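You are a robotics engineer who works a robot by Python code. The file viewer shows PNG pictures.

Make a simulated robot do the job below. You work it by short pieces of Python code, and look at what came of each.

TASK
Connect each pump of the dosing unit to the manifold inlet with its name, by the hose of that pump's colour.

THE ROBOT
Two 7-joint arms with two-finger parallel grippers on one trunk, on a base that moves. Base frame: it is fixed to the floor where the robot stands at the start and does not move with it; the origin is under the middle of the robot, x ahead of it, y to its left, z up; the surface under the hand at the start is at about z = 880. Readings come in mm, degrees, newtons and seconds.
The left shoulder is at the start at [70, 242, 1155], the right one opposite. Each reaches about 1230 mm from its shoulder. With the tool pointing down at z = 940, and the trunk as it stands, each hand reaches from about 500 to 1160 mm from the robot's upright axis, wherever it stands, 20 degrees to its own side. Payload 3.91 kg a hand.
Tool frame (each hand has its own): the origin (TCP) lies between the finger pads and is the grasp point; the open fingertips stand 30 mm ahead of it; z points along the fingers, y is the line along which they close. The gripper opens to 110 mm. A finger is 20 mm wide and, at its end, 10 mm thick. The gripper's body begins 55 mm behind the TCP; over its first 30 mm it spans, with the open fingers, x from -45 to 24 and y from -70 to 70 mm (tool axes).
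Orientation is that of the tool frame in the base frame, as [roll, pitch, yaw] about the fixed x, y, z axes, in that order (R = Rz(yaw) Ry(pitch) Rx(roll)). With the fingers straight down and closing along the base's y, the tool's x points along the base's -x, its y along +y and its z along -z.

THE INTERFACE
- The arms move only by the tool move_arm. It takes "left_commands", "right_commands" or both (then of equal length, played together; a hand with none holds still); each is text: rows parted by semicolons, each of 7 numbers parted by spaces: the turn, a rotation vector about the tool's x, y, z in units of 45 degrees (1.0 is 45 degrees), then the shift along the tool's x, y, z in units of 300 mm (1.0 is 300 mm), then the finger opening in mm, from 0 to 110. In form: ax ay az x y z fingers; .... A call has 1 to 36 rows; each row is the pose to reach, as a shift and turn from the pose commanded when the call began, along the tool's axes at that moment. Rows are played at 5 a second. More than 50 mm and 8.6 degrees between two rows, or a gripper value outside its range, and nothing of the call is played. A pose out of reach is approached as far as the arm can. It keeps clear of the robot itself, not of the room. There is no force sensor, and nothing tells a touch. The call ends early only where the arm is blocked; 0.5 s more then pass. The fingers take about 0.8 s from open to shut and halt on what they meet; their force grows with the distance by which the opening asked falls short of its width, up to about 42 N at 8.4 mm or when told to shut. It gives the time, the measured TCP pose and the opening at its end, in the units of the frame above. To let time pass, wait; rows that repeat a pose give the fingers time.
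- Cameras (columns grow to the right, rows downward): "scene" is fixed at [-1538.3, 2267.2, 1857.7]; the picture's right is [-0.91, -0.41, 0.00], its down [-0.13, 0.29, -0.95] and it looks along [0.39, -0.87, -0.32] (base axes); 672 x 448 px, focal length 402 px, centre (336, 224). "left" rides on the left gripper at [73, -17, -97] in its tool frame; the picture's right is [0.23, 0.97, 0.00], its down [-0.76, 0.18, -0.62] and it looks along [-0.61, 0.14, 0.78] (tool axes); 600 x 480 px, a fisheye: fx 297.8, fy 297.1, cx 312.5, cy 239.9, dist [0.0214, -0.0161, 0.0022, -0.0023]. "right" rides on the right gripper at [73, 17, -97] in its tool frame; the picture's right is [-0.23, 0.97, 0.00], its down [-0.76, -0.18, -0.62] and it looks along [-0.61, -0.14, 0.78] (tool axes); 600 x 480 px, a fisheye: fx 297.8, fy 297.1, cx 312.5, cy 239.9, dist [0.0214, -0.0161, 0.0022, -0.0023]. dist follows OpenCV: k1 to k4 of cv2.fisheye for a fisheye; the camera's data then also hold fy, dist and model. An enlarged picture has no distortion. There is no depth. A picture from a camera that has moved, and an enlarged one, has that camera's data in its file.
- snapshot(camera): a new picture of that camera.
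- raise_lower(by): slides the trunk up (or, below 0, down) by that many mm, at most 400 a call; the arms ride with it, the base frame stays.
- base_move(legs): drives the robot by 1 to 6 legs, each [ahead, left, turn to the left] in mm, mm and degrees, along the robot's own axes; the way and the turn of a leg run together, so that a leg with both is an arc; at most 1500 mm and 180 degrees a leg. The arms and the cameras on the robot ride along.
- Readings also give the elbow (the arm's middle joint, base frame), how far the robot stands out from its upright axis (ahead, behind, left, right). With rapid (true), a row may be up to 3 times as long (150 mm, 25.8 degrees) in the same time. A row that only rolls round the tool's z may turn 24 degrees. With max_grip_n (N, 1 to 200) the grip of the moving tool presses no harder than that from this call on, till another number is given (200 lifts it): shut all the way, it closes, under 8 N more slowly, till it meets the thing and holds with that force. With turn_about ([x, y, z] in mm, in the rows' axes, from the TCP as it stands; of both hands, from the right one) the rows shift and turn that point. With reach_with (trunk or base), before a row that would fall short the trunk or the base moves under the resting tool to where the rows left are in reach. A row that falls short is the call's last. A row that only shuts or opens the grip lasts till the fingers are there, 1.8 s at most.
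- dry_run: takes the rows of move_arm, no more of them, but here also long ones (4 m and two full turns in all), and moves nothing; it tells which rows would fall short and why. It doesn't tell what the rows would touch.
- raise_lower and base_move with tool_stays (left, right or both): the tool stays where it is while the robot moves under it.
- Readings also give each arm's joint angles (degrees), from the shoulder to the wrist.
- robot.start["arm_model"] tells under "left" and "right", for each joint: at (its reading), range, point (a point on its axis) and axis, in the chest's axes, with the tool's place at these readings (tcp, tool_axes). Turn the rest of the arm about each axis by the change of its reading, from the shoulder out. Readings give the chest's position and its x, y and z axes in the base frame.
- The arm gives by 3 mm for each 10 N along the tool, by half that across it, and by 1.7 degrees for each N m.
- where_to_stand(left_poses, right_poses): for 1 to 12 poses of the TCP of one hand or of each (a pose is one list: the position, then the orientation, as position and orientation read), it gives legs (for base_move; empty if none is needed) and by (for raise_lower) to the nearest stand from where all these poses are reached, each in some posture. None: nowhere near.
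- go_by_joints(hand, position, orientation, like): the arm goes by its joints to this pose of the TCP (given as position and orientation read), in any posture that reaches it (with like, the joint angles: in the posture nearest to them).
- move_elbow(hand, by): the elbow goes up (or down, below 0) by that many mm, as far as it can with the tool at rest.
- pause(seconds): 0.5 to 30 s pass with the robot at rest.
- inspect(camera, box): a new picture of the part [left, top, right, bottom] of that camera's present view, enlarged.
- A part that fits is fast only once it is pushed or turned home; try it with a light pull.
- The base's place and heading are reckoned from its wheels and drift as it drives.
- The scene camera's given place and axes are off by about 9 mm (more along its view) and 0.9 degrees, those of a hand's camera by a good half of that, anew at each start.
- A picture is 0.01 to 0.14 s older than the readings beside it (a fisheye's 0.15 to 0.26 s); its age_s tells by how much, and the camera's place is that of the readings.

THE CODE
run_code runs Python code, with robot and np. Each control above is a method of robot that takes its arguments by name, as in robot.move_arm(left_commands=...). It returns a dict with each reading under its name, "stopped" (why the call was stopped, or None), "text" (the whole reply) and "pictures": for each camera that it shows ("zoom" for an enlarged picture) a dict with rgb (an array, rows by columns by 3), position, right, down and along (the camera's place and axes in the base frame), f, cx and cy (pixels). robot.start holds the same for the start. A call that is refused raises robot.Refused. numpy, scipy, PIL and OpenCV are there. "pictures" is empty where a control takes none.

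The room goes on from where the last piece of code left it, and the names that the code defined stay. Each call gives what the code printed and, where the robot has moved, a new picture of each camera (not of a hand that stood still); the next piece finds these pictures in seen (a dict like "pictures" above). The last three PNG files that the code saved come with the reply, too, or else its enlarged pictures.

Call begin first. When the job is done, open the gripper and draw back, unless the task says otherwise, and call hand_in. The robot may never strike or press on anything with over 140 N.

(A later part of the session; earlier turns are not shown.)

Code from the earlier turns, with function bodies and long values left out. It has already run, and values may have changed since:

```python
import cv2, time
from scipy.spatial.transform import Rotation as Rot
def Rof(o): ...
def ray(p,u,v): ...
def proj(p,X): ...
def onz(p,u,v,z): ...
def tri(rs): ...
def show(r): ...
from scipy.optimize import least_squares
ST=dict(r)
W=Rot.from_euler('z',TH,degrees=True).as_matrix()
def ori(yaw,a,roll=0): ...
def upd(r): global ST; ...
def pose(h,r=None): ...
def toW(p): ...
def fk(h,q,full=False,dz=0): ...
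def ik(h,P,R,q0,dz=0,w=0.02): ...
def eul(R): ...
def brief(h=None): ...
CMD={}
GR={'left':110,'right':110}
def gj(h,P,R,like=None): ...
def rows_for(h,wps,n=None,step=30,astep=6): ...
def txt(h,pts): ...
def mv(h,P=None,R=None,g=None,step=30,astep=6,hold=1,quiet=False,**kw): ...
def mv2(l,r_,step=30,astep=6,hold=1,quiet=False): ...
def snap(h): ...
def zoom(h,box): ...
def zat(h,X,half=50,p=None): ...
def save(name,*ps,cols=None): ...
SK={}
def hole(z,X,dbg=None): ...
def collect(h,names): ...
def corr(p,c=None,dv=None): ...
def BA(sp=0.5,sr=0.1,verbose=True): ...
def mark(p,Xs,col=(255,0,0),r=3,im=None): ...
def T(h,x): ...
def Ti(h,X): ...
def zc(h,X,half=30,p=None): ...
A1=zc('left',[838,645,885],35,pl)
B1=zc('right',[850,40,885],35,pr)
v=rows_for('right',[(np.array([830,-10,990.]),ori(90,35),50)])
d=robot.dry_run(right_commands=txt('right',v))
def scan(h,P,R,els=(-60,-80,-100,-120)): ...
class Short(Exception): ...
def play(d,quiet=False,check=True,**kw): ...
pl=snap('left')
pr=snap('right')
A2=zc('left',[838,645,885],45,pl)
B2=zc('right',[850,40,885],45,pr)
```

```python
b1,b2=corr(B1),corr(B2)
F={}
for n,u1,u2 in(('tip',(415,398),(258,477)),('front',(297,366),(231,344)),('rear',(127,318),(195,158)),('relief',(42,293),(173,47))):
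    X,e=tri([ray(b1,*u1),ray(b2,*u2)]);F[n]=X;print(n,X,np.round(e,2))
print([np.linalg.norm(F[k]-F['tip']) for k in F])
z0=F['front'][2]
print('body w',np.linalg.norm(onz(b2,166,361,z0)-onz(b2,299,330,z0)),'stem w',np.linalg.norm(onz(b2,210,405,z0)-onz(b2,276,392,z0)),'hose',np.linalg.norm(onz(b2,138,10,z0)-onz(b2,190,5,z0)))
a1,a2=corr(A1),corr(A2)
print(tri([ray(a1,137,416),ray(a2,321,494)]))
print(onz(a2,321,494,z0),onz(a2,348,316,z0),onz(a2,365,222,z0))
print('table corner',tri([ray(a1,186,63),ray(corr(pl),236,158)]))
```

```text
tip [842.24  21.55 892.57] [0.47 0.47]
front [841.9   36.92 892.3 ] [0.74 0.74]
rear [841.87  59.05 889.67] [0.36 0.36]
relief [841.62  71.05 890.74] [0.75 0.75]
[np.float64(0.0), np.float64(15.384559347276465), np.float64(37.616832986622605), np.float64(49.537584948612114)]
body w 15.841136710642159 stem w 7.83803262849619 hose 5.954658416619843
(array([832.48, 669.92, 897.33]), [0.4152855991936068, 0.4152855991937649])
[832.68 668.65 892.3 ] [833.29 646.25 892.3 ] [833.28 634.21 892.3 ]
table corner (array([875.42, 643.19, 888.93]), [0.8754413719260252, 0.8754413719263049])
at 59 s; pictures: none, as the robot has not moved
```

```python
ZT=882.5
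def hd(y): return np.array([np.cos(np.radians(y)),np.sin(np.radians(y)),0])
def gpose(C,yaw,a,clear=1.5):
    ar=np.radians(a);hh=ZT+7.7-(ZT+clear)
    fw=-10*np.cos(ar)+30*np.sin(ar)+hh*(1/np.tan(ar)-np.tan(ar))/2
    P=np.array([C[0],C[1],ZT+clear+10*np.sin(ar)+30*np.cos(ar)])-hd(yaw)*fw
    return P,ori(yaw,a)
PL,RL=gpose([833,657.5],-90,42,2);PR,RR=gpose([841.9,48],90,30,2)
print(PL,PR)
GR['left']=GR['right']=34
up=np.array([0,0,1.])
mv2((PL+30*up,RL),(PR+30*up,RR),step=20,hold=2)
mv2((PL+8*up,RL),(PR+8*up,RR),step=8,hold=2)
a=zc('left',[833,657,890],50);b=zc('right',[842,48,890],50)
save('a.png',mark(a,[[833,657.5,890.3]]),mark(b,[[841.9,48,890.3]]))
```

```text
[833.   670.74 913.49] [841.9   38.37 915.48]
left [832.7 667.8 941.6] err [-0.3 -3.  -1.9] [ 0.2  0.3 -0.3] gap 34.1 q [ 58.  54. -78.  82. -63.  58. -81.] el [ 390.  987. 1251.] t 60.6
right [841.9  37.3 946.1] err [ 0.  -1.1  0.6] [0.  0.2 0. ] gap 34.3 q [ 67.  52. -90.  86. -75.  55. -66.] el [ 440. -314. 1286.] t 60.6
left [830.8 668.5 920.2] err [-2.2 -2.2 -1.3] [ 0.1  0.2 -0.4] gap 34.1 q [ 56.  53. -78.  81. -63.  58. -83.] el [ 390.  984. 1241.] t 61.8
right [841.4  38.1 923.8] err [-0.5 -0.3  0.3] [0.  0.2 0. ] gap 34.3 q [ 66.  51. -90.  85. -75.  54. -67.] el [ 439. -313. 1277.] t 61.8
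at 62 s; pictures: scene, right, left, a.png
```

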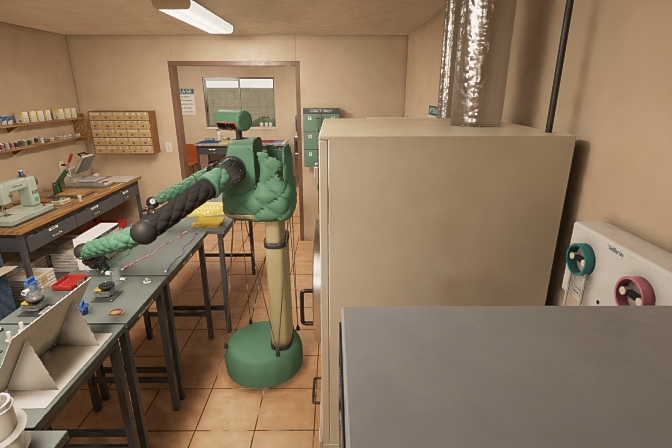

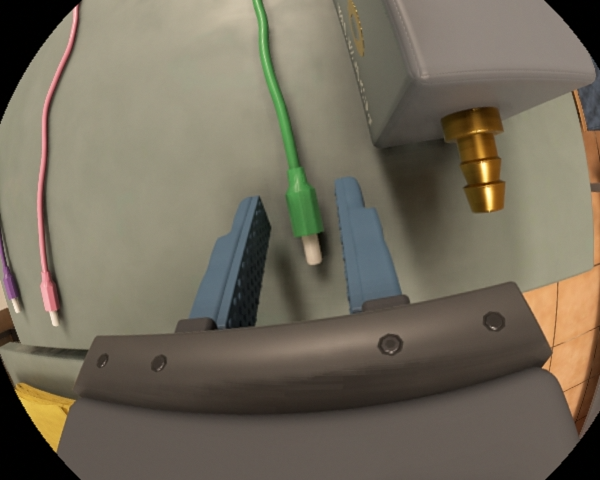

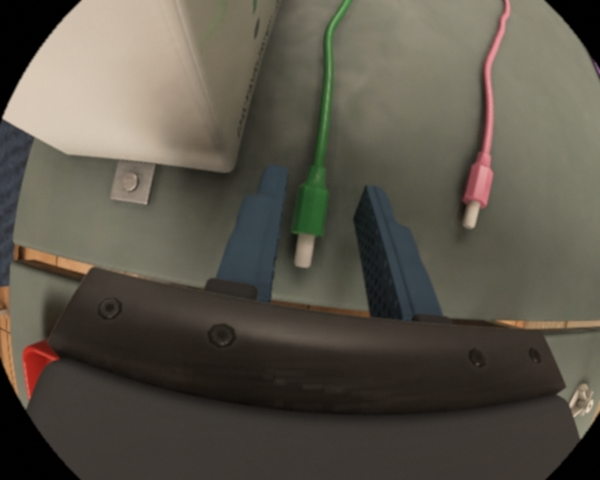

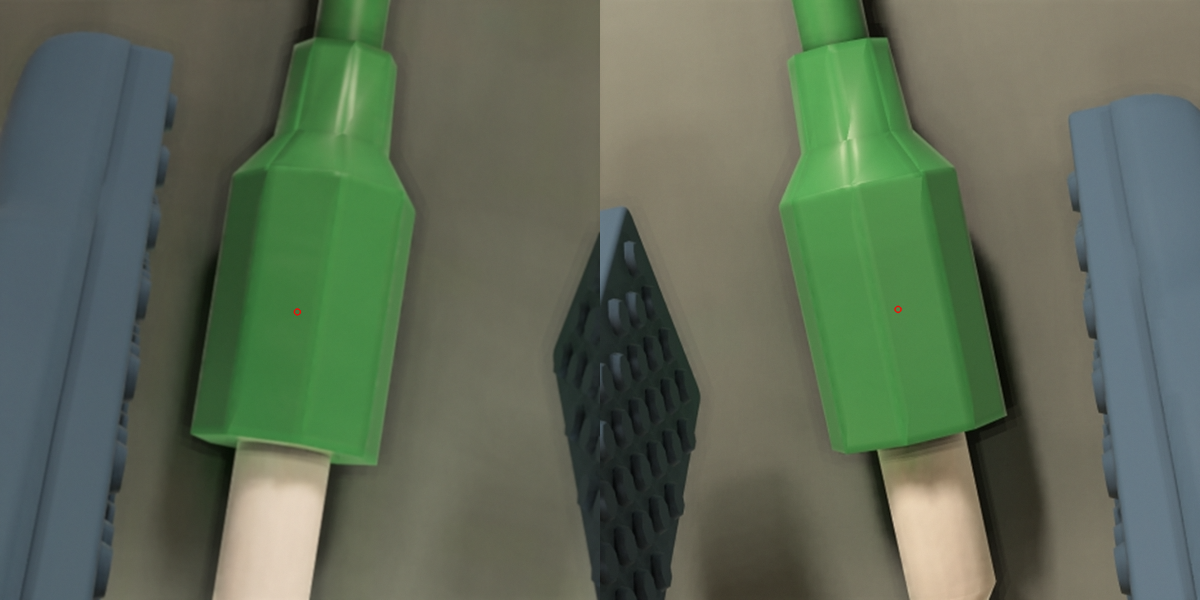

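```python
def off(h): return CMD[h][0]-pose(h)[0]
mv2((PL+off('left')*0.8,RL),(PR+off('right')*0.8,RR),step=4,hold=2)
print(pose('left')[0]-PL,pose('right')[0]-PR)
GR['left']=GR['right']=0
mv2(CMD['left'],CMD['right'],hold=3)
mv2((CMD['left'][0]+12*up,RL),(CMD['right'][0]+12*up,RR),step=6,hold=2)
a=zc('left',T('left',[0,0,25]),60);b=zc('right',T('right',[0,0,25]),60)
save('a.png',a,b)
```

```text
left [834.  672.  913.6] err [-0.7 -0.5 -0.9] [ 0.2  0.1 -0.2] gap 34.1 q [ 56.  53. -78.  80. -63.  58. -84.] el [ 393.  979. 1236.] t 62.8
right [839.1  38.1 913.8] err [-3.2 -0.5 -1.4] [0.  0.2 0. ] gap 34.3 q [ 65.  50. -90.  84. -75.  54. -67.] el [ 438. -311. 1273.] t 62.8
[1.04 1.26 0.11] [-2.8  -0.32 -1.68]
left [834.2 671.4 913.8] err [-0.6 -1.1 -0.7] [ 0.1  0.3 -0.3] gap 14.2 q [ 56.  53. -78.  80. -63.  58. -83.] el [ 393.  979. 1236.] t 64.2
right [839.4  38.4 913.3] err [-2.9 -0.2 -1.9] [0.  0.2 0. ] gap 14.3 q [ 65.  50. -90.  84. -75.  54. -67.] el [ 438. -307. 1273.] t 64.2
left [833.2 669.7 924.1] err [-1.5 -2.8 -2.4] [ 0.1  0.3 -0.3] gap 14.2 q [ 56.  53. -78.  80. -63.  58. -83.] el [ 390.  982. 1239.] t 65.1
right [840.9  37.9 927.5] err [-1.4 -0.7  0.3] [0.  0.3 0.1] gap 14.3 q [ 66.  51. -90.  85. -75.  54. -67.] el [ 437. -312. 1281.] t 65.1
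at 65 s; pictures: scene, right, left, a.png
```

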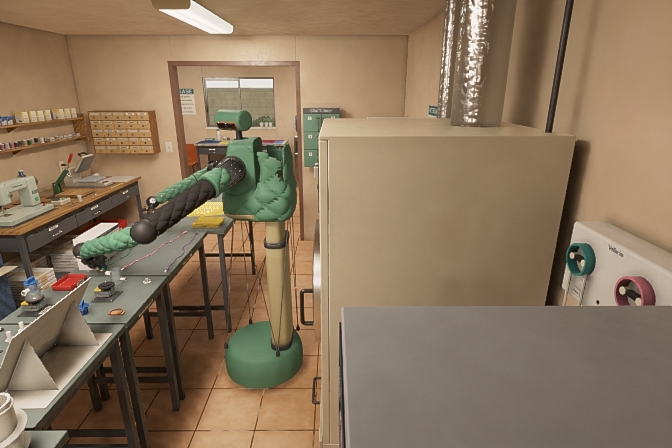

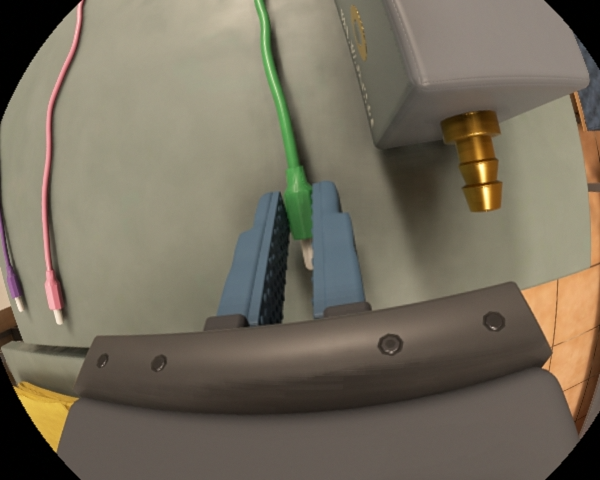

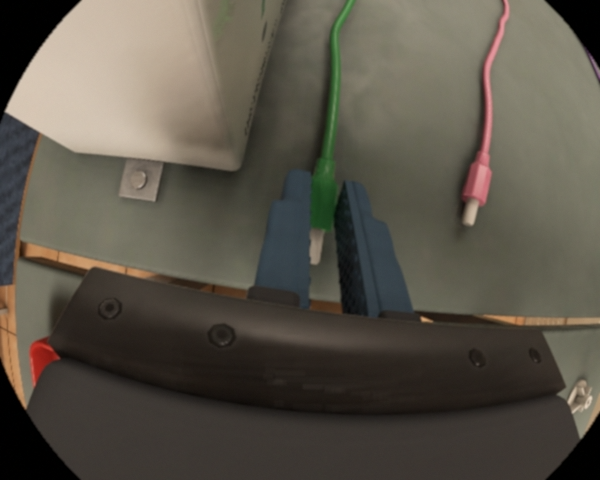

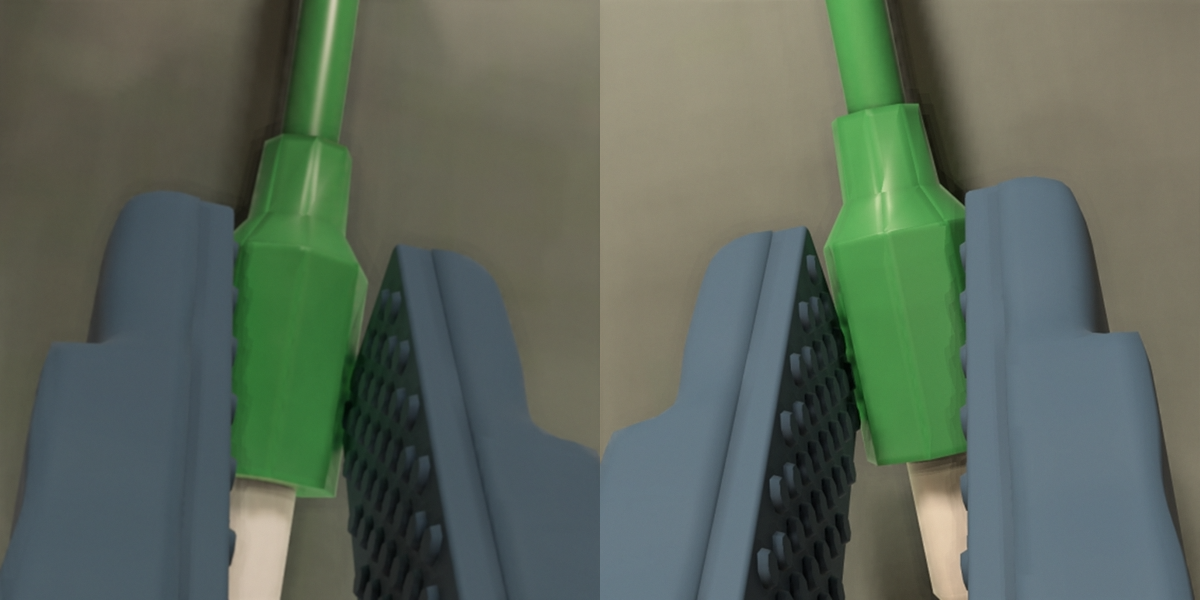

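```python
PL2,RL2=gpose([783,655],-120,42,2);PR2,RR2=gpose([770,58],112,30,2)
mv2((PL+[-40,0,20],RL),(PR+[-40,0,20],RR),step=12,hold=0,quiet=True)
mv2((PL2+20*up,RL2),(PR2+20*up,RR2),step=12,astep=4,hold=1)
mv2((PL2+1*up,RL2),(PR2+1*up,RR2),step=6,hold=2)
GR['left']=GR['right']=34
mv2(CMD['left'],CMD['right'],hold=2,quiet=True)
mv2((PL2+40*up,RL2),(PR2+40*up,RR2),step=12,hold=1,quiet=True)
GR['left']=GR['right']=70
mv2((PL2+[-10,40,100],ori(-100,42)),(PR2+[-10,-30,100],ori(95,30)),step=20,hold=2)
```

```text
left [789.7 664.  932.7] err [ 0.1 -2.4 -0.8] [-0.   0.2 -0.1] gap 14.3 q [  59.   51.  -80.   79.  -64.   78. -104.] el [ 414.  967. 1245.] t 68.5
right [773.2  49.4 936. ] err [-0.4  0.3  0.5] [-0.3  0.2 -0.1] gap 14.3 q [ 66.  53. -91.  92. -74.  63. -83.] el [ 423. -326. 1286.] t 68.5
left [788.3 663.4 913.8] err [-1.3 -3.  -0.7] [-0.   0.2 -0. ] gap 14.3 q [  58.   50.  -80.   78.  -64.   77. -105.] el [ 412.  961. 1234.] t 69.8
right [773.1  50.2 916.2] err [-0.5  1.2 -0.3] [-0.3  0.2 -0.1] gap 14.3 q [ 65.  52. -92.  90. -74.  62. -84.] el [ 430. -319. 1274.] t 69.8
left [ 779.8  707.6 1011.4] err [ 0.2  1.1 -2.1] [ 0.2  0.3 -0.1] gap 70.0 q [ 60.  61. -77.  90. -61.  67. -86.] el [ 351. 1028. 1292.] t 73.8
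right [ 765.6   20.6 1014.2] err [ 1.9  1.5 -1.3] [-0.1 -0.  -0.3] gap 70.1 q [ 69.  60. -89. 100. -76.  58. -64.] el [ 382. -370. 1328.] t 73.8
at 74 s; pictures: scene, right, left
```

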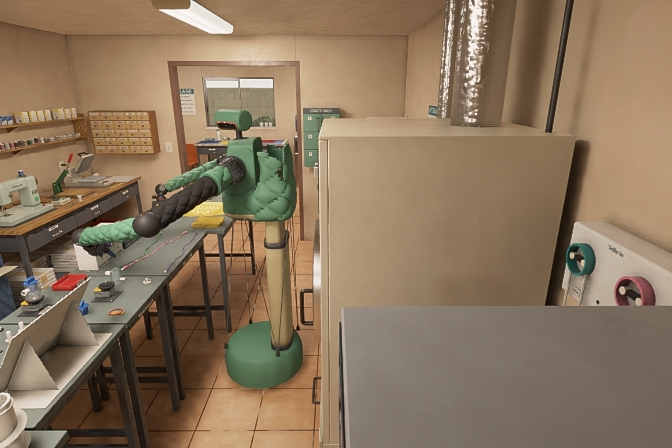

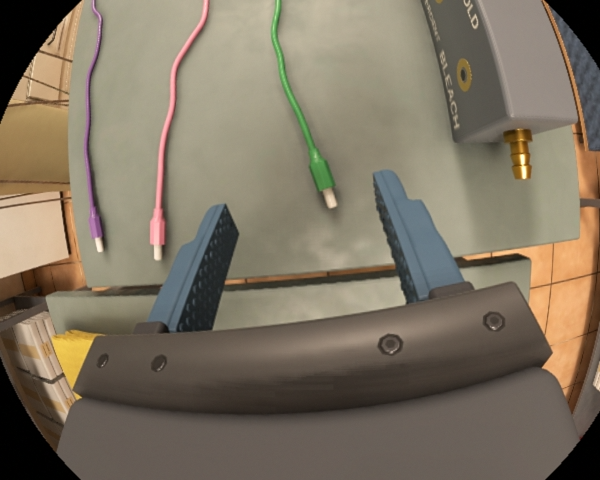

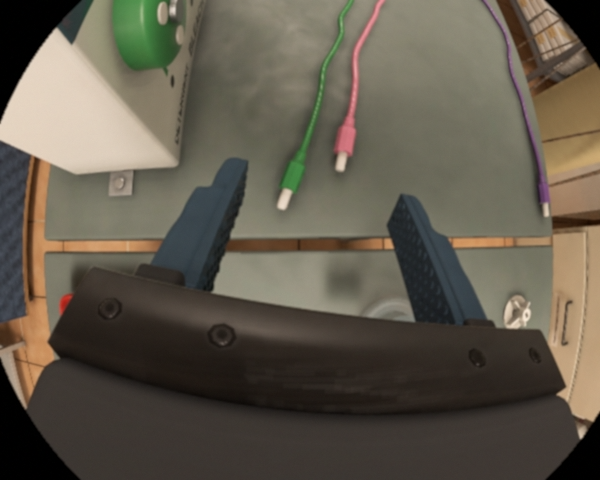

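```python
ZA=ZT+7.7
def cmask(rgb,c):
    hsv=cv2.cvtColor(cv2.GaussianBlur(rgb,(0,0),1),cv2.COLOR_RGB2HSV).astype(int);H,S,V=hsv[...,0],hsv[...,1],hsv[...,2]
    if c=='G': return (H>42)&(H<80)&(S>75)
    if c=='K': return ((H>160)|(H<4))&(S>65)
    if c=='P': return (H>128)&(H<162)&(S>70)
def topview(z,C,zz=None,half=40,res=0.2):
    q=corr(z);zz=ZA if zz is None else zz;n=int(2*half/res)
    ii,jj=np.mgrid[:n,:n];X=np.stack([C[0]+half-(ii+.5)*res,C[1]+half-(jj+.5)*res,np.full(ii.shape,zz)],-1)-q['position']
    d=X@q['along'];u=q['cx']+q['f']*(X@q['right'])/d-.5;v=q['cy']+q['f']*(X@q['down'])/d-.5
    return cv2.remap(z['rgb'],u.astype(np.float32),v.astype(np.float32),cv2.INTER_LINEAR)
def findplug(h,C,c,p=None):
    C=np.array([C[0],C[1],ZA]);p=p or snap(h);d=np.linalg.norm(C-p['position'])
    z=zc(h,C,max(25,50*300/d),p);im=topview(z,C);m=cmask(im,c).astype(np.uint8)
    m=cv2.morphologyEx(m,cv2.MORPH_CLOSE,np.ones((7,7),np.uint8))
    def shape(x):
        # body + relief + short hose, x=(row,col,yaw)
        pts=np.array([(11,-7.8),(11,7.8),(-11,7.8),(-15,4.8),(-23,4.3),(-23,3),(-30,3),(-30,-3),(-23,-3),(-23,-4.3),(-15,-4.8),(-11,-7.8)])
        a=np.radians(x[2]);P=np.c_[pts[:,0]*np.cos(a)-pts[:,1]*np.sin(a),pts[:,0]*np.sin(a)+pts[:,1]*np.cos(a)]
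        return np.c_[x[1]-P[:,1]*5,x[0]-P[:,0]*5]
    def cost(x):
        o=np.zeros(m.shape,np.uint8);cv2.fillPoly(o,[(shape(x)*16).astype(np.int32)],255,cv2.LINE_AA,4)
        return -(o/255.*(2.*m-1)).sum()
    dt=cv2.distanceTransform(m,cv2.DIST_L2,5);rr,cc=np.nonzero(dt>0.85*dt.max());x=[rr.mean(),cc.mean()]
    from scipy.optimize import minimize
    a0=min(range(-180,180,10),key=lambda a:cost(x+[a]));x0=np.array(x+[a0],float)
    x=minimize(cost,x0,method='Nelder-Mead',options=dict(initial_simplex=np.vstack([x0,x0+np.diag([8,8,6])]),xatol=.1,fatol=1)).x
    cv2.polylines(im,[shape(x).astype(np.int32)],True,(255,255,0),1)
    return np.array([C[0]+40-(x[0]+.5)*.2,C[1]+40-(x[1]+.5)*.2,ZA]),x[2],im
pl=snap('left');pr=snap('right');PLUG={};ims=[]
for n,h,p,uv in(('GL','left',pl,(293,175)),('KL','left',pl,(346,140)),('PL','left',pl,(544,193)),('GR','right',pr,(323,175)),('KR','right',pr,(158,233)),('PR','right',pr,(96,227))):
    C,yw,im=findplug(h,onz(corr(p),*uv,ZA),n[0],p);PLUG[n]=(C,yw);ims.append(im);print(n,C,round(yw,1))
save('a.png',*ims,cols=3)
q=corr(pl)
def ont(p,u,v,t): o,d=ray(p,u,v);return o+d*(t-o[1])/d[1]
print('pump hub',ont(q,177,10,589),ont(q,162,13,589))
```

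```text
GL [780.65 655.   890.2 ] 70.6
KL [735.35 619.83 890.2 ] 77.8
PL [484.19 648.13 890.2 ] 93.3
GR [767.84  55.3  890.2 ] -76.9
KR [604.4   25.59 890.2 ] -102.9
PR [514.02  40.55 890.2 ] -85.4
pump hub [ 854.58  589.   1007.25] [ 863.56  589.   1006.36]
at 74 s; pictures: a.png
```

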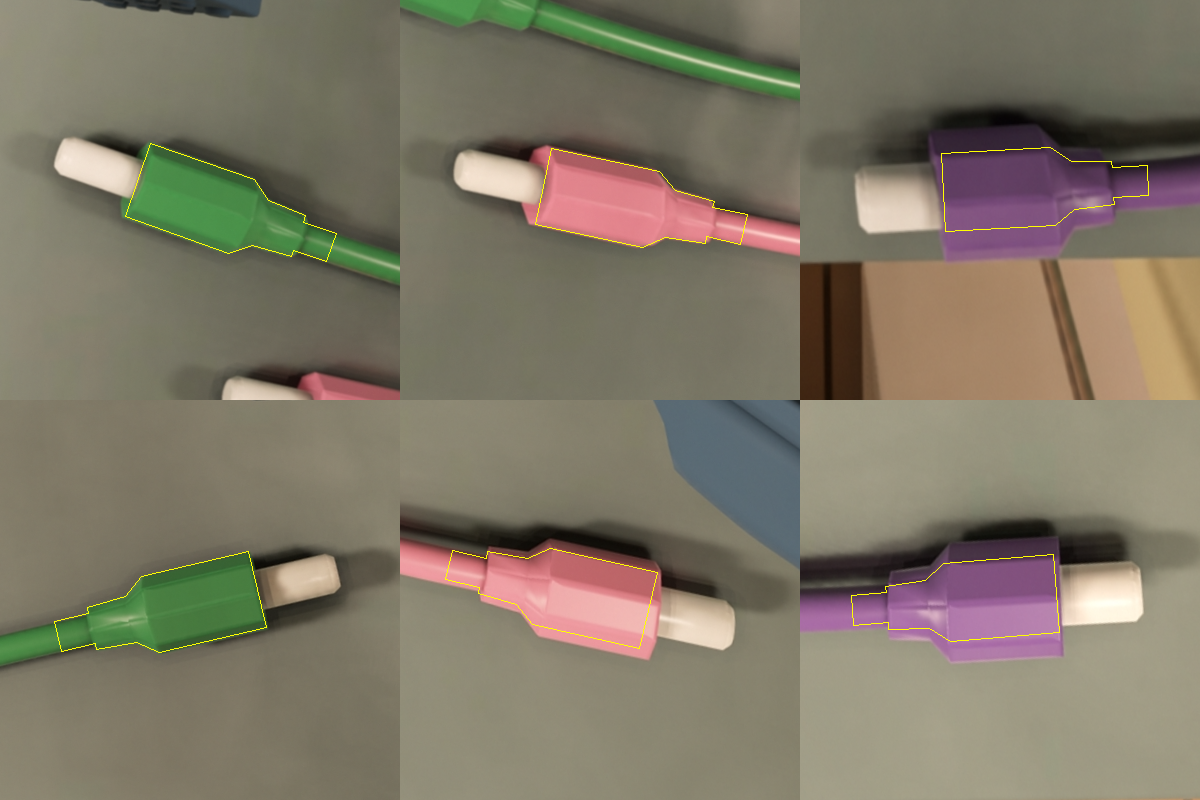

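```python
YF=0.83
def ipose(S,gap,a=50):
    P,R=gpose([0,0],YF,a);rel=P-np.array([0,0,ZA])
    return S-hd(YF)*(gap+16+17)+rel,R
def plan(h,C,yaw,S,a=50,dz=0,e3=(-75,-90,-105,-120)):
    Pg,Rg=gpose(C-6*hd(yaw),yaw,a);Pi,Ri=ipose(S,0,a)
    for e in e3:
      for w in([10,-70,-90],[-150,70,90]):
        q=np.array([60,10,e,80]+w,float);o=[]
        for f in np.linspace(0,1,13):
            P=Pi+(Pg-Pi)*f+up*40*np.sin(np.pi*f);R=ori(YF+(yaw-YF)*f,a)
            q[2]=e;q,er,el=ik(h,P,R,q,dz);o.append((q.round(),round(er,1),el.round()))
        print(e,'ins',*o[0],'| mid',o[6][0][4:],o[9][0][4:],'| pick',*o[-1],'maxerr',max(x[1] for x in o))
for n,sn in(('GL','dG'),('KL','dK'),('PL','dP')):
    print(n);plan('right',*PLUG[n],SK[sn])
```

```text
GL
-75 ins [ 56.   1. -87.  79.   6. -78. -95.] 0.0 [ 550.  106. 1129.] | mid [  15.  -56. -130.] [  30.  -43. -150.] | pick [  61.    8.  -95.   79.   55.  -27. -170.] 0.0 [ 571.   40. 1165.] maxerr 0.0
-75 ins [  68.    0. -102.   79. -162.   75.   98.] 0.0 [ 598.  114. 1220.] | mid [-162.   53.   63.] [-150.   42.   34.] | pick [  53.    8.  -83.   79. -126.   34.   -0.] 0.0 [ 533.   41. 1107.] maxerr 0.0
-90 ins [ 60.   1. -92.  79.  10. -77. -91.] 0.0 [ 568.  106. 1158.] | mid [  19.  -52. -116.] [  29.  -37. -133.] | pick [  66.    8. -103.   79.   54.  -22. -162.] 0.0 [ 593.   47. 1207.] maxerr 0.0
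-90 ins [  68.    0. -102.   79. -162.   75.   98.] 0.0 [ 598.  114. 1220.] | mid [-161.   51.   68.] [-151.   37.   48.] | pick [  67.    7. -103.   79. -126.   22.   19.] 0.0 [ 594.   48. 1210.] maxerr 0.0
-105 ins [ 64.   1. -97.  79.  14. -77. -87.] 0.0 [ 584.  108. 1188.] | mid [  21.  -48. -101.] [  26.  -31. -114.] | pick [  78.    3. -121.   79.   38.  -12. -128.] 0.0 [ 627.   88. 1303.] maxerr 0.0
-105 ins [  68.    0. -102.   79. -162.   75.   98.] 0.0 [ 598.  114. 1220.] | mid [-159.   48.   80.] [-154.   31.   66.] | pick [  78.    3. -121.   79. -142.   12.   52.] 0.0 [ 627.   88. 1304.] maxerr 0.0
-120 ins [  68.    1. -102.   79.   18.  -75.  -82.] 0.0 [ 598.  114. 1218.] | mid [ 22. -44. -85.] [ 19. -27. -93.] | pick [  83.   -0. -127.   79.   17.   -9. -101.] 0.0 [ 633.  112. 1339.] maxerr 0.0
-120 ins [  71.   -0. -107.   79. -159.   74.  102.] 0.0 [ 609.  122. 1248.] | mid [-158.   43.   96.] [-161.   27.   87.] | pick [  82.    0. -127.   79. -162.    9.   78.] 0.0 [ 633.  111. 1338.] maxerr 0.0
KL
-75 ins [ 55.  20. -86.  95.   7. -76. -96.] 0.0 [ 530.  -67. 1134.] | mid [  19.  -53. -132.] [  35.  -41. -155.] | pick [  69.   12. -106.   86.   61.  -19. -170.] 0.0 [ 596.    6. 1224.] maxerr 0.0
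-75 ins [  74.   17. -110.   95. -162.   71.  104.] 0.0 [ 605.  -46. 1277.] | mid [-161.   48.   65.] [-146.   39.   31.] | pick [  52.   13.  -85.   86. -120.   34.   -9.] 0.0 [ 527.   -7. 1107.] maxerr 3.6
-90 ins [ 60.  20. -92.  95.  10. -75. -91.] 0.0 [ 552.  -68. 1170.] | mid [  19.  -49. -118.] [  32.  -34. -137.] | pick [  69.   12. -106.   86.   61.  -19. -170.] 0.0 [ 596.    6. 1224.] maxerr 0.0
-90 ins [  74.   17. -110.   95. -162.   71.  104.] 0.0 [ 605.  -46. 1277.] | mid [-161.   47.   70.] [-149.   33.   46.] | pick [  71.   11. -109.   86. -120.   17.   14.] 0.0 [ 603.   12. 1241.] maxerr 3.6
-105 ins [ 65.  20. -98.  95.  13. -74. -86.] 0.0 [ 572.  -65. 1206.] | mid [  18.  -45. -103.] [  24.  -28. -117.] | pick [  81.    6. -124.   86.   35.   -8. -128.] 0.0 [ 631.   54. 1322.] maxerr 0.0
-105 ins [  74.   17. -110.   95. -162.   71.  104.] 0.0 [ 605.  -46. 1277.] | mid [-162.   45.   76.] [-155.   28.   63.] | pick [  81.    6. -124.   86. -145.    8.   51.] 0.0 [ 630.   54. 1322.] maxerr 3.6
-120 ins [  70.   19. -105.   95.   15.  -73.  -81.] 0.0 [ 590.  -57. 1242.] | mid [ 15. -42. -86.] [ 13. -25. -95.] | pick [  83.    4. -128.   86.   12.   -6. -102.] 0.0 [ 635.   71. 1346.] maxerr 0.0
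-120 ins [  74.   17. -110.   95. -162.   71.  104.] 0.0 [ 605.  -46. 1277.] | mid [-162.   45.   77.] [-162.   26.   76.] | pick [  83.    5. -127.   86. -161.    7.   70.] 0.0 [ 634.   67. 1340.] maxerr 3.6
PL
-75 ins [ 56.  11. -86.  88.   6. -78. -96.] 0.0 [ 546.   17. 1128.] | mid [  14.  -58. -134.] [  28.  -48. -156.] | pick [  56.   13. -102.  106.   45.  -32. -170.] 0.0 [ 539.   -9. 1125.] maxerr 0.0
-75 ins [  71.    9. -105.   88. -162.   74.  100.] 0.0 [ 606.   30. 1242.] | mid [-162.   55.   57.] [-152.   46.   27.] | pick [  43.   15.  -88.  106. -132.   42.   -5.] 0.0 [ 465.  -18. 1042.] maxerr 13.8
-90 ins [ 60.  11. -92.  88.  10. -77. -91.] 0.0 [ 566.   16. 1160.] | mid [  15.  -54. -118.] [  24.  -41. -138.] | pick [  60.   13. -106.  106.   42.  -29. -164.] 0.0 [ 559.   -0. 1153.] maxerr 0.0
-90 ins [  71.    9. -105.   88. -162.   74.  100.] 0.0 [ 606.   30. 1242.] | mid [-162.   55.   57.] [-154.   43.   36.] | pick [  57.   13. -103.  106. -136.   31.   12.] 0.0 [ 546.   -6. 1135.] maxerr 13.8
-105 ins [ 64.  11. -97.  88.  13. -76. -86.] 0.0 [ 584.   20. 1194.] | mid [  14.  -51. -102.] [  17.  -36. -117.] | pick [  74.    7. -121.  106.   25.  -20. -132.] 0.0 [ 614.   51. 1259.] maxerr 0.0
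-105 ins [  71.    9. -105.   88. -162.   74.  100.] 0.0 [ 606.   30. 1242.] | mid [-162.   55.   57.] [-157.   40.   46.] | pick [  68.    9. -115.  106. -146.   23.   33.] 0.0 [ 596.   27. 1217.] maxerr 13.8
-120 ins [  69.   10. -103.   88.   17.  -75.  -81.] 0.0 [ 600.   26. 1228.] | mid [ 11. -48. -85.] [  7. -33. -94.] | pick [  81.    2. -129.  106.    4.  -18. -104.] 0.0 [ 631.   96. 1322.] maxerr 0.0
-120 ins [  72.    9. -107.   88. -161.   74.  102.] 0.0 [ 611.   34. 1254.] | mid [-162.   55.   57.] [-160.   38.   55.] | pick [  75.    6. -122.  106. -158.   20.   51.] 0.0 [ 617.   57. 1269.] maxerr 13.8
at 74 s; pictures: none, as the robot has not moved
```

```python
mv('right',[700,40,1130],ori(90,35),quiet=True)
mv('left',[770,830,1060],ori(-85,55))
upd(robot.raise_lower(by=40))
for h in CMD: CMD[h]=pose(h)
A=53
gj('right',[730,300,1150],ori(40,A),like=[75,25,-115,100,15,-45,-95])
C,yw=PLUG['GL'];Pg,Rg=gpose(C-6*hd(yw),yw,A)
mv('right',Pg+[-15,-30,90],Rg,g=60,hold=2)
print(ST['trunk travel left (down, up)'])
```

```text
left [ 770.   829.6 1057.7] err [ 0.  -0.4 -2.3] [ 0.2 -0.  -0.2] gap 70.0 q [ 54.  70. -70.  86. -43.  66. -93.] el [ 274. 1066. 1313.] t 77.3
right [ 729.   300.1 1149.6] z [ 0.61  0.52 -0.6 ] y [ 0.64 -0.77 -0.  ] gap 70.1 q [84.5, 44.6, -108.5, 124.1, 20.5, -42.8, -106.9] el [ 509. -270. 1418.]
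t 81.8 stopped None
right [759.9 604.  997.5] err [ 1.6 -0.1 -2.5] [-0.1  0.  -0.2] gap 60.0 q [  80.   10. -117.   90.   25.  -15. -118.] el [ 627.   25. 1366.] t 85.6
[-915.0, 25.0]
at 86 s; pictures: scene, right, left
```

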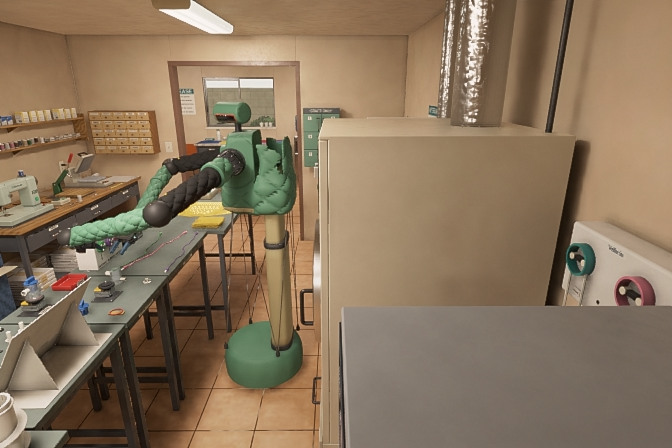

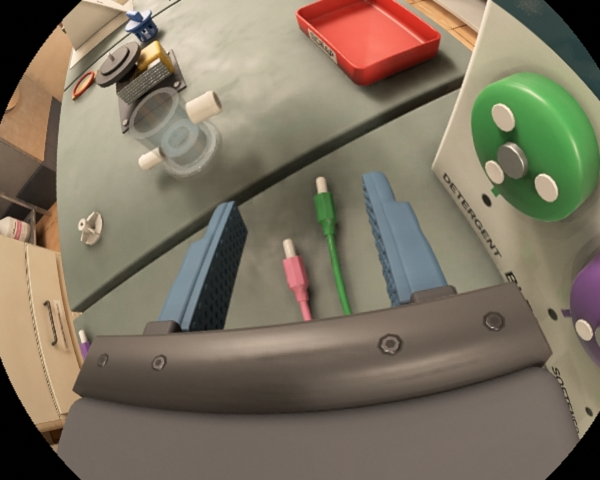

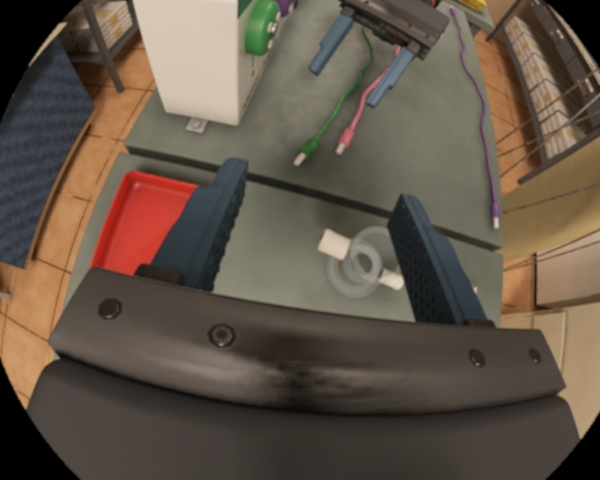

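```python
def settle(h,P,R=None,tol=0.8,n=4,gain=0.8,quiet=True):
    for i in range(n):
        e=P-pose(h)[0]
        if np.linalg.norm(e)<tol: break
        mv(h,CMD[h][0]+gain*e,R,hold=1,quiet=True,check=False)
    print('settled',h,(pose(h)[0]-P).round(2))
C,yw,im=findplug('right',C,'G');print(C,yw)
Pg,Rg=gpose(C-6*hd(yw),yw,A)
mv('right',Pg+[0,0,35],Rg,g=28,step=20,hold=1)
mv('right',Pg+[0,0,8]+off('right')*[1,1,0],Rg,step=8,hold=1)
settle('right',Pg+[0,0,6],tol=1.2)
C2,yw2,im2=findplug('right',C,'G');print(C2,yw2)
a=zc('left',C,30)
save('a.png',im,im2,a)
```

```text
[779.71 651.46 890.2 ] 71.0067170099862
right [773.5 629.8 943. ] err [ 1.  -0.7 -2. ] [-0.2  0.3 -0.1] gap 28.0 q [  77.    6. -119.   81.   24.  -11. -118.] el [ 624.   68. 1332.] t 86.8
right [771.1 631.1 917.6] err [-0.4 -0.1 -0.4] [-0.1  0.2  0. ] gap 28.0 q [  74.    5. -118.   79.   22.  -10. -118.] el [ 616.   70. 1305.] t 87.9
settled right [-0.63  0.34 -0.94]
[781.92 651.31 890.2 ] 70.60957496154757
at 89 s; pictures: scene, right, a.png
```

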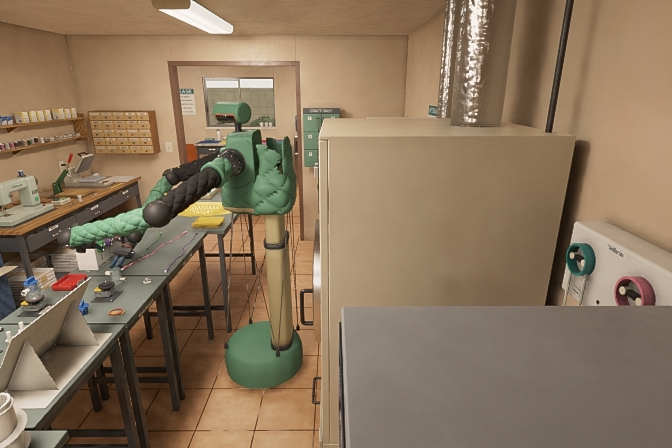

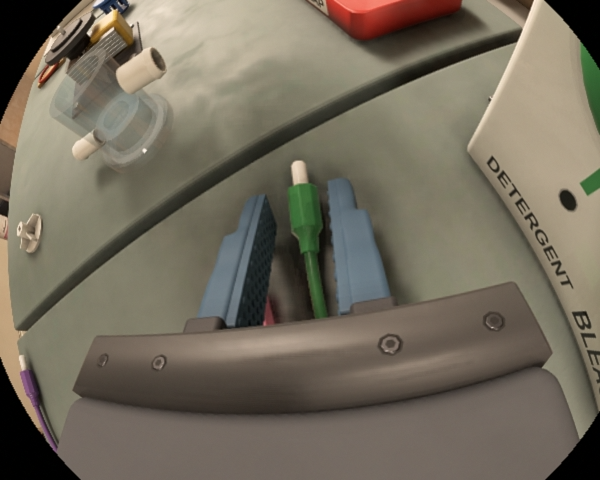

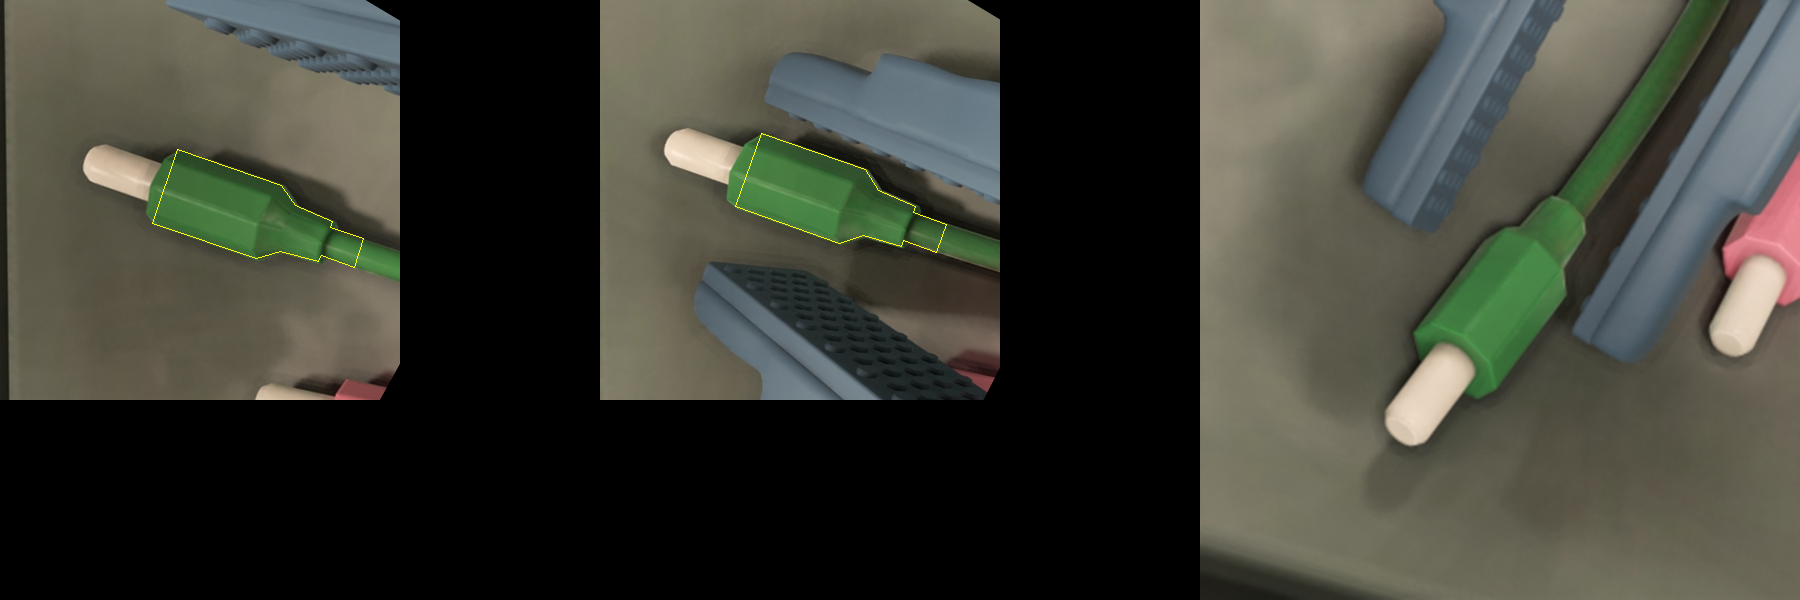

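```python
from scipy.ndimage import map_coordinates
from scipy.spatial import ConvexHull
def dirv(yaw,pit): return np.array([np.cos(np.radians(yaw))*np.cos(np.radians(pit)),np.sin(np.radians(yaw))*np.cos(np.radians(pit)),np.sin(np.radians(pit))])
def pj(q,X):
    D=X-q['position'];d=D@q['along'];return np.c_[q['cx']+q['f']*(D@q['right'])/d,q['cy']+q['f']*(D@q['down'])/d]
STEM=[(0,3.1),(0.9,3.9)]
def sil(q,x):
    tip=x[:3];d=dirv(*x[3:5]);v=q['position']-tip;v/=np.linalg.norm(v)
    e1=np.cross(d,v);e1/=np.linalg.norm(e1);e2=np.cross(e1,d)
    P=[];Tn=[]
    for sg in(1,-1):
        for s_ in np.linspace(1.8,11,10): P.append(tip-s_*d+sg*3.9*e1);Tn.append(d)
    c=v@d
    # outline of the end: far rim when seen from the front, near rim when seen from behind
    sg=-1 if c>0 else 1
    for an in np.radians(np.linspace(-50,50,9)):
        rad=sg*e2*np.cos(an)+e1*np.sin(an)
        cand=[(tip-s_*d+r_*rad) for s_,r_ in STEM];sc=[(k-tip)@(d-c*v) for k in cand]
        P.append(cand[int(np.argmax(sc))]);Tn.append(np.cross(d,rad))
    P=np.array(P);U=pj(q,P);U2=pj(q,P+0.1*np.array(Tn))-U;N=np.c_[-U2[:,1],U2[:,0]];N/=np.linalg.norm(N,axis=1)[:,None]
    ctr=pj(q,(tip-6*d)[None])[0];N*=np.sign(((U-ctr)*N).sum(1))[:,None]
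    return U,N
def fitstem(zs,tip,yaw,pit=0,rng=(2.5,1.5,0.8,0.5)):
    qs=[corr(z) for z in zs];x=np.r_[tip,yaw,pit].astype(float)
    G=[cv2.GaussianBlur(z['rgb'].astype(np.float32),(0,0),1.2) for z in zs]
    for rg in rng:
        tg=[]
        for q,g in zip(qs,G):
            U,N=sil(q,x);sc=q['f']/((x[:3]-q['position'])@q['along']);k=np.arange(-rg*sc,rg*sc,.5)
            pts=U[:,None]+k[None,:,None]*N[:,None]
            v=np.stack([map_coordinates(g[...,c],[pts[...,1]-.5,pts[...,0]-.5],order=1,mode='nearest') for c in range(3)],-1)
            gr=np.linalg.norm(np.gradient(v,axis=1),axis=2)*np.exp(-.5*(k/(rg*sc))**2);i=gr.argmax(1)
            tg.append((pts[np.arange(len(U)),i],N,sc,np.clip(gr.max(1)/4,0.05,1)))
        def res(y): return np.concatenate([((sil(q,y)[0]-t[0])*t[1]).sum(1)/t[2]*t[3] for q,t in zip(qs,tg)])
        o=least_squares(res,x,loss='cauchy',f_scale=0.12*max(rg,1));x=o.x
    ims=[]
    for z,q in zip(zs,qs):
        im=z['rgb'].copy()
        for u in sil(q,x)[0]: cv2.circle(im,(int((u[0]-.5)*16),int((u[1]-.5)*16)),24,(255,0,0),-1,cv2.LINE_AA,4)
        ims.append(im)
    return x,np.median(np.abs(o.fun)),ims
tip0=C2+27*hd(yw2)
za=zc('left',tip0,20);zb=zc('right',tip0,40)
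x,e,ims=fitstem([za,zb],tip0,yw2,rng=(4,3,2,1,.6));print(x,e,'centre',x[:3]-27*dirv(*x[3:5]))
save('a.png',*ims)
```

```text
[790.   677.74 889.98  75.01  16.97] 0.14390556208485009 centre [783.32 652.79 882.1 ]
at 89 s; pictures: a.png
```

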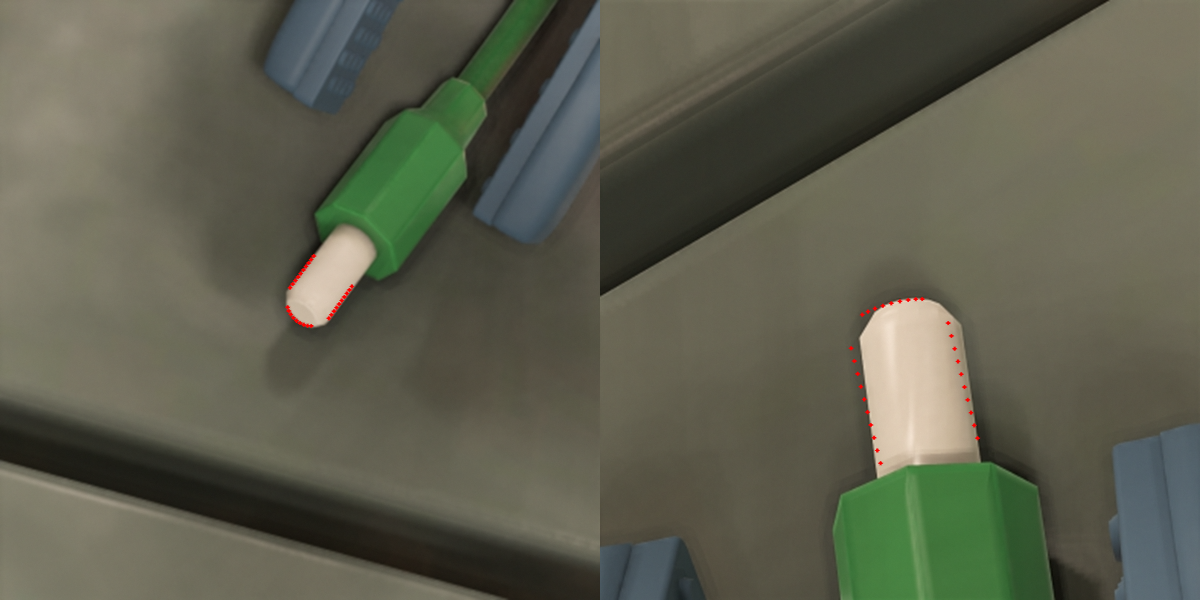

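```python
C=np.array([781.6,652,ZA]);Pg,Rg=gpose(C-6*hd(70.7),70.7,A)
mv('right',Pg+off('right'),Rg,step=3,hold=1)
settle('right',Pg,tol=1.2,n=2)
mv('right',g=0,hold=3)
mv('right',CMD['right'][0]+[-5,-5,45],step=12,hold=0,quiet=True)
Pi,Ri=ipose(SK['dG'],30,A)
mv('right',Pi,Ri,step=12,astep=5,hold=2)
mv('left',[805,735,985],ori(-80,72),g=100,step=20,hold=3)
```

```text
right [775.  629.7 910. ] err [ 0.4 -0.4 -0. ] [-0.2  0.3  0.2] gap 28.0 q [  73.    5. -117.   78.   27.  -10. -124.] el [ 613.   69. 1296.] t 90.3
settled right [ 0.69  0.76 -0.34]
right [773.8 631.6 910.4] err [ 0.6 -0.5  1.2] [-0.2  0.2 -0.2] gap 13.8 q [  72.    6. -116.   78.   26.  -11. -124.] el [ 613.   66. 1290.] t 93.5
right [794.  587.1 952.1] err [-0.7 -1.1 -0.4] [-0.1  0.3 -0. ] gap 13.8 q [ 55.   3. -91.  83.   1. -79. -89.] el [ 540.   95. 1156.] t 98.6
left [804.8 735.9 988.6] err [-0.2  0.9  3.6] [0.  0.  0.3] gap 99.7 q [  43.   59.  -66.   78.  -28.   58. -106.] el [ 314. 1017. 1258.] t 100.9
at 101 s; pictures: scene, right, left
```

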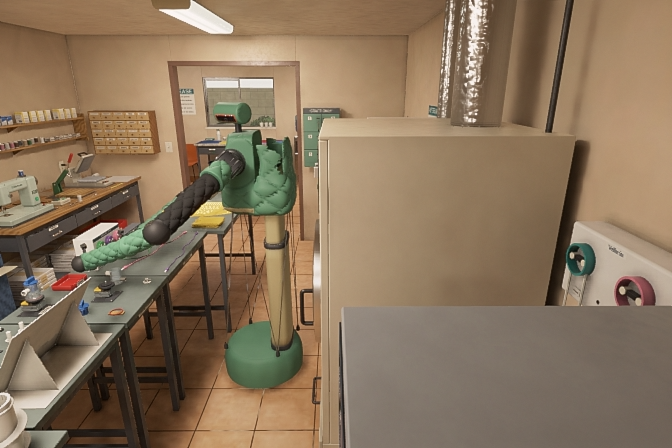

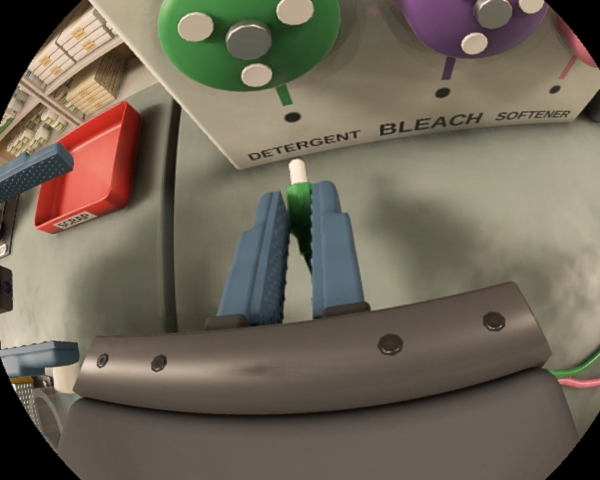

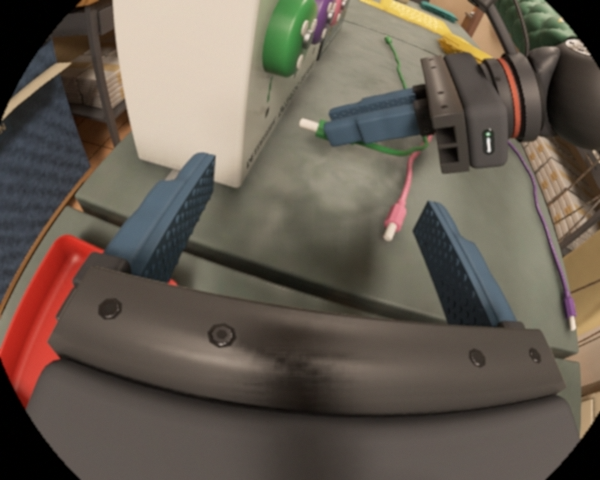

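```python
def hole2(z,X):
    # dark disc found on the rectified face plane
    q=corr(z);res=.1;half=10;n=int(2*half/res);tv=hd(YF+90)
    ii,jj=np.mgrid[:n,:n];Pn=X+(half-(jj[...,None]+.5)*res)*tv+(half-(ii[...,None]+.5)*res)*up
    U=pj(q,Pn.reshape(-1,3)).reshape(n,n,2)-.5
    im=cv2.remap(z['rgb'],U[...,0].astype(np.float32),U[...,1].astype(np.float32),cv2.INTER_LINEAR)
    g=cv2.GaussianBlur(im,(0,0),1.5).astype(np.float32).mean(2)
    an=np.radians(np.arange(0,360,6));c=None
    k=np.zeros((111,111),np.float32);yy,xx=np.mgrid[-55:56,-55:56];rr=np.hypot(xx,yy);k[rr<40]=-1/(rr<40).sum();k[(rr>45)&(rr<55)]=1/((rr>45)&(rr<55)).sum()
    sc=cv2.filter2D(np.minimum(g,np.percentile(g,3)+45),-1,k,borderType=cv2.BORDER_REPLICATE);i,j=np.unravel_index(sc.argmax(),sc.shape);x=np.array([j,i,43.])
    for it in range(3):
        rs=np.arange(x[2]-9,x[2]+9,.5);px=x[0]+rs[None]*np.cos(an)[:,None];py=x[1]+rs[None]*np.sin(an)[:,None]
        v=map_coordinates(g,[py,px],order=1,mode='nearest');gr=np.gradient(v,axis=1);ib=gr.argmax(1);ex=px[np.arange(len(an)),ib];ey=py[np.arange(len(an)),ib]
        ok=v.max(1)-v[:,0]>6
        if ok.sum()<15: return None,im
        x=least_squares(lambda y:np.r_[(np.hypot(ex-y[0],ey-y[1])-y[2])[ok],(y[2]-43)*1.0],x,loss='cauchy',f_scale=1.5).x
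    cv2.circle(im,(int(x[0]),int(x[1])),int(x[2]),(255,0,0),1)
    return (half-(x[0]+.5)*res)*tv+(half-(x[1]+.5)*res)*up,im
def fitstem(zs,tip,yaw,pit=0,rng=(2.5,1.5,0.8,0.5),shifts=None):
    qs=[corr(z) for z in zs];x=np.r_[tip,yaw,pit,0].astype(float)
    if shifts is not None:
        for q,sft in zip(qs,shifts): q['position']=q['position']-sft
    ep=np.cross(qs[0]['position']-tip,qs[1]['position']-tip);ep/=np.linalg.norm(ep)
    def sl(i,y): 
        y=y.copy();y[:3]+=ep*y[5]*(0.5 if i else -0.5);return sil(qs[i],y)
    G=[cv2.GaussianBlur(z['rgb'].astype(np.float32),(0,0),1.2) for z in zs]
    for rg in rng:
        tg=[]
        for ci,(q,g) in enumerate(zip(qs,G)):
            U,N=sl(ci,x);sc=q['f']/((x[:3]-q['position'])@q['along']);k=np.arange(-rg*sc,rg*sc,.5)
            pts=U[:,None]+k[None,:,None]*N[:,None]
            v=np.stack([map_coordinates(g[...,c],[pts[...,1]-.5,pts[...,0]-.5],order=1,mode='nearest') for c in range(3)],-1)
            gr=np.maximum(-np.gradient(v.mean(2),axis=1),0)*np.exp(-.5*(k/(rg*sc))**2);i=gr.argmax(1)
            tg.append((pts[np.arange(len(U)),i],N,sc,np.clip(gr.max(1)/2,0.05,1)))
        def res(y): return np.r_[np.concatenate([((sl(i,y)[0]-t[0])*t[1]).sum(1)/t[2]*t[3] for i,t in enumerate(tg)]),0.05*y[5],0.01*(y[3]-yaw),0.01*(y[4]-pit)]
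        o=least_squares(res,x,loss='cauchy',f_scale=0.15*max(rg,1));x=o.x
    ims=[]
    for i,z in enumerate(zs):
        im=z['rgb'].copy()
        for u in sl(i,x)[0]: cv2.circle(im,(int((u[0]-.5)*16),int((u[1]-.5)*16)),24,(255,0,0),-1,cv2.LINE_AA,4)
        ims.append(im)
    return x,np.median(np.abs(o.fun)),ims
OTH={'left':'right','right':'left'};INH={}
def nominal(h,a):
    P,R=gpose([0,0],0,a);INH[h]=(R.T@(np.array([33,0,ZA])-P),R.T@np.array([1.,0,0]))
def tipnow(h):
    P,R=pose(h);return P+R@INH[h][0],R@INH[h][1]
FA=Rot.from_euler('z',YF,degrees=True).as_matrix()
def measure(h,sn,name='a.png',rng=(2.5,1.5,0.8,0.5),keep=True):
    S=SK[sn];tip,d=tipnow(h);mid=(S+tip-12*d)/2;zs=[];sh=[];hi=[]
    for c in(h,OTH[h]):
        p=snap(c);dist=np.linalg.norm(mid-p['position']);z=zc(c,mid,max(22,(np.linalg.norm(S-tip)/2+22)*300/dist),p);zs.append(z)
        s_,im=hole2(z,S);sh.append(np.zeros(3) if s_ is None else s_);hi.append(im)
    x,e,ims=fitstem(zs,tip-sh[0],np.degrees(np.arctan2(d[1],d[0])),np.degrees(np.arcsin(d[2])),rng=rng,shifts=sh)
    rel=FA.T@(x[:3]-S);print('hole shifts',sh[0],sh[1],'| tip rel hole',rel,'yaw %.1f pitch %.1f slack %.2f res %.2f'%(x[3]-YF,x[4],x[5],e))
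    if keep:
        P,R=pose(h);INH[h]=(R.T@(x[:3]+sh[0]-P),R.T@dirv(*x[3:5]));print('in hand',INH[h])
    for im,k in zip(ims,hi): im[:200,:200]=k
    save(name,*ims);return rel,x[3]-YF,x[4]
nominal('right',A);print(INH)
m=measure('right','dG',rng=(4,3,2,1,.6))
```

```text
{'right': (array([13.74,  0.  , 51.2 ]), array([0.6, 0. , 0.8]))}
hole shifts [ 0.02 -1.15  0.92] [-0.04  2.83  1.6 ] | tip rel hole [-30.37   0.95   0.4 ] yaw 0.2 pitch -1.1 slack 0.01 res 0.05
in hand (array([15.26, -0.72, 50.37]), array([ 0.59, -0.  ,  0.81]))
at 101 s; pictures: a.png
```

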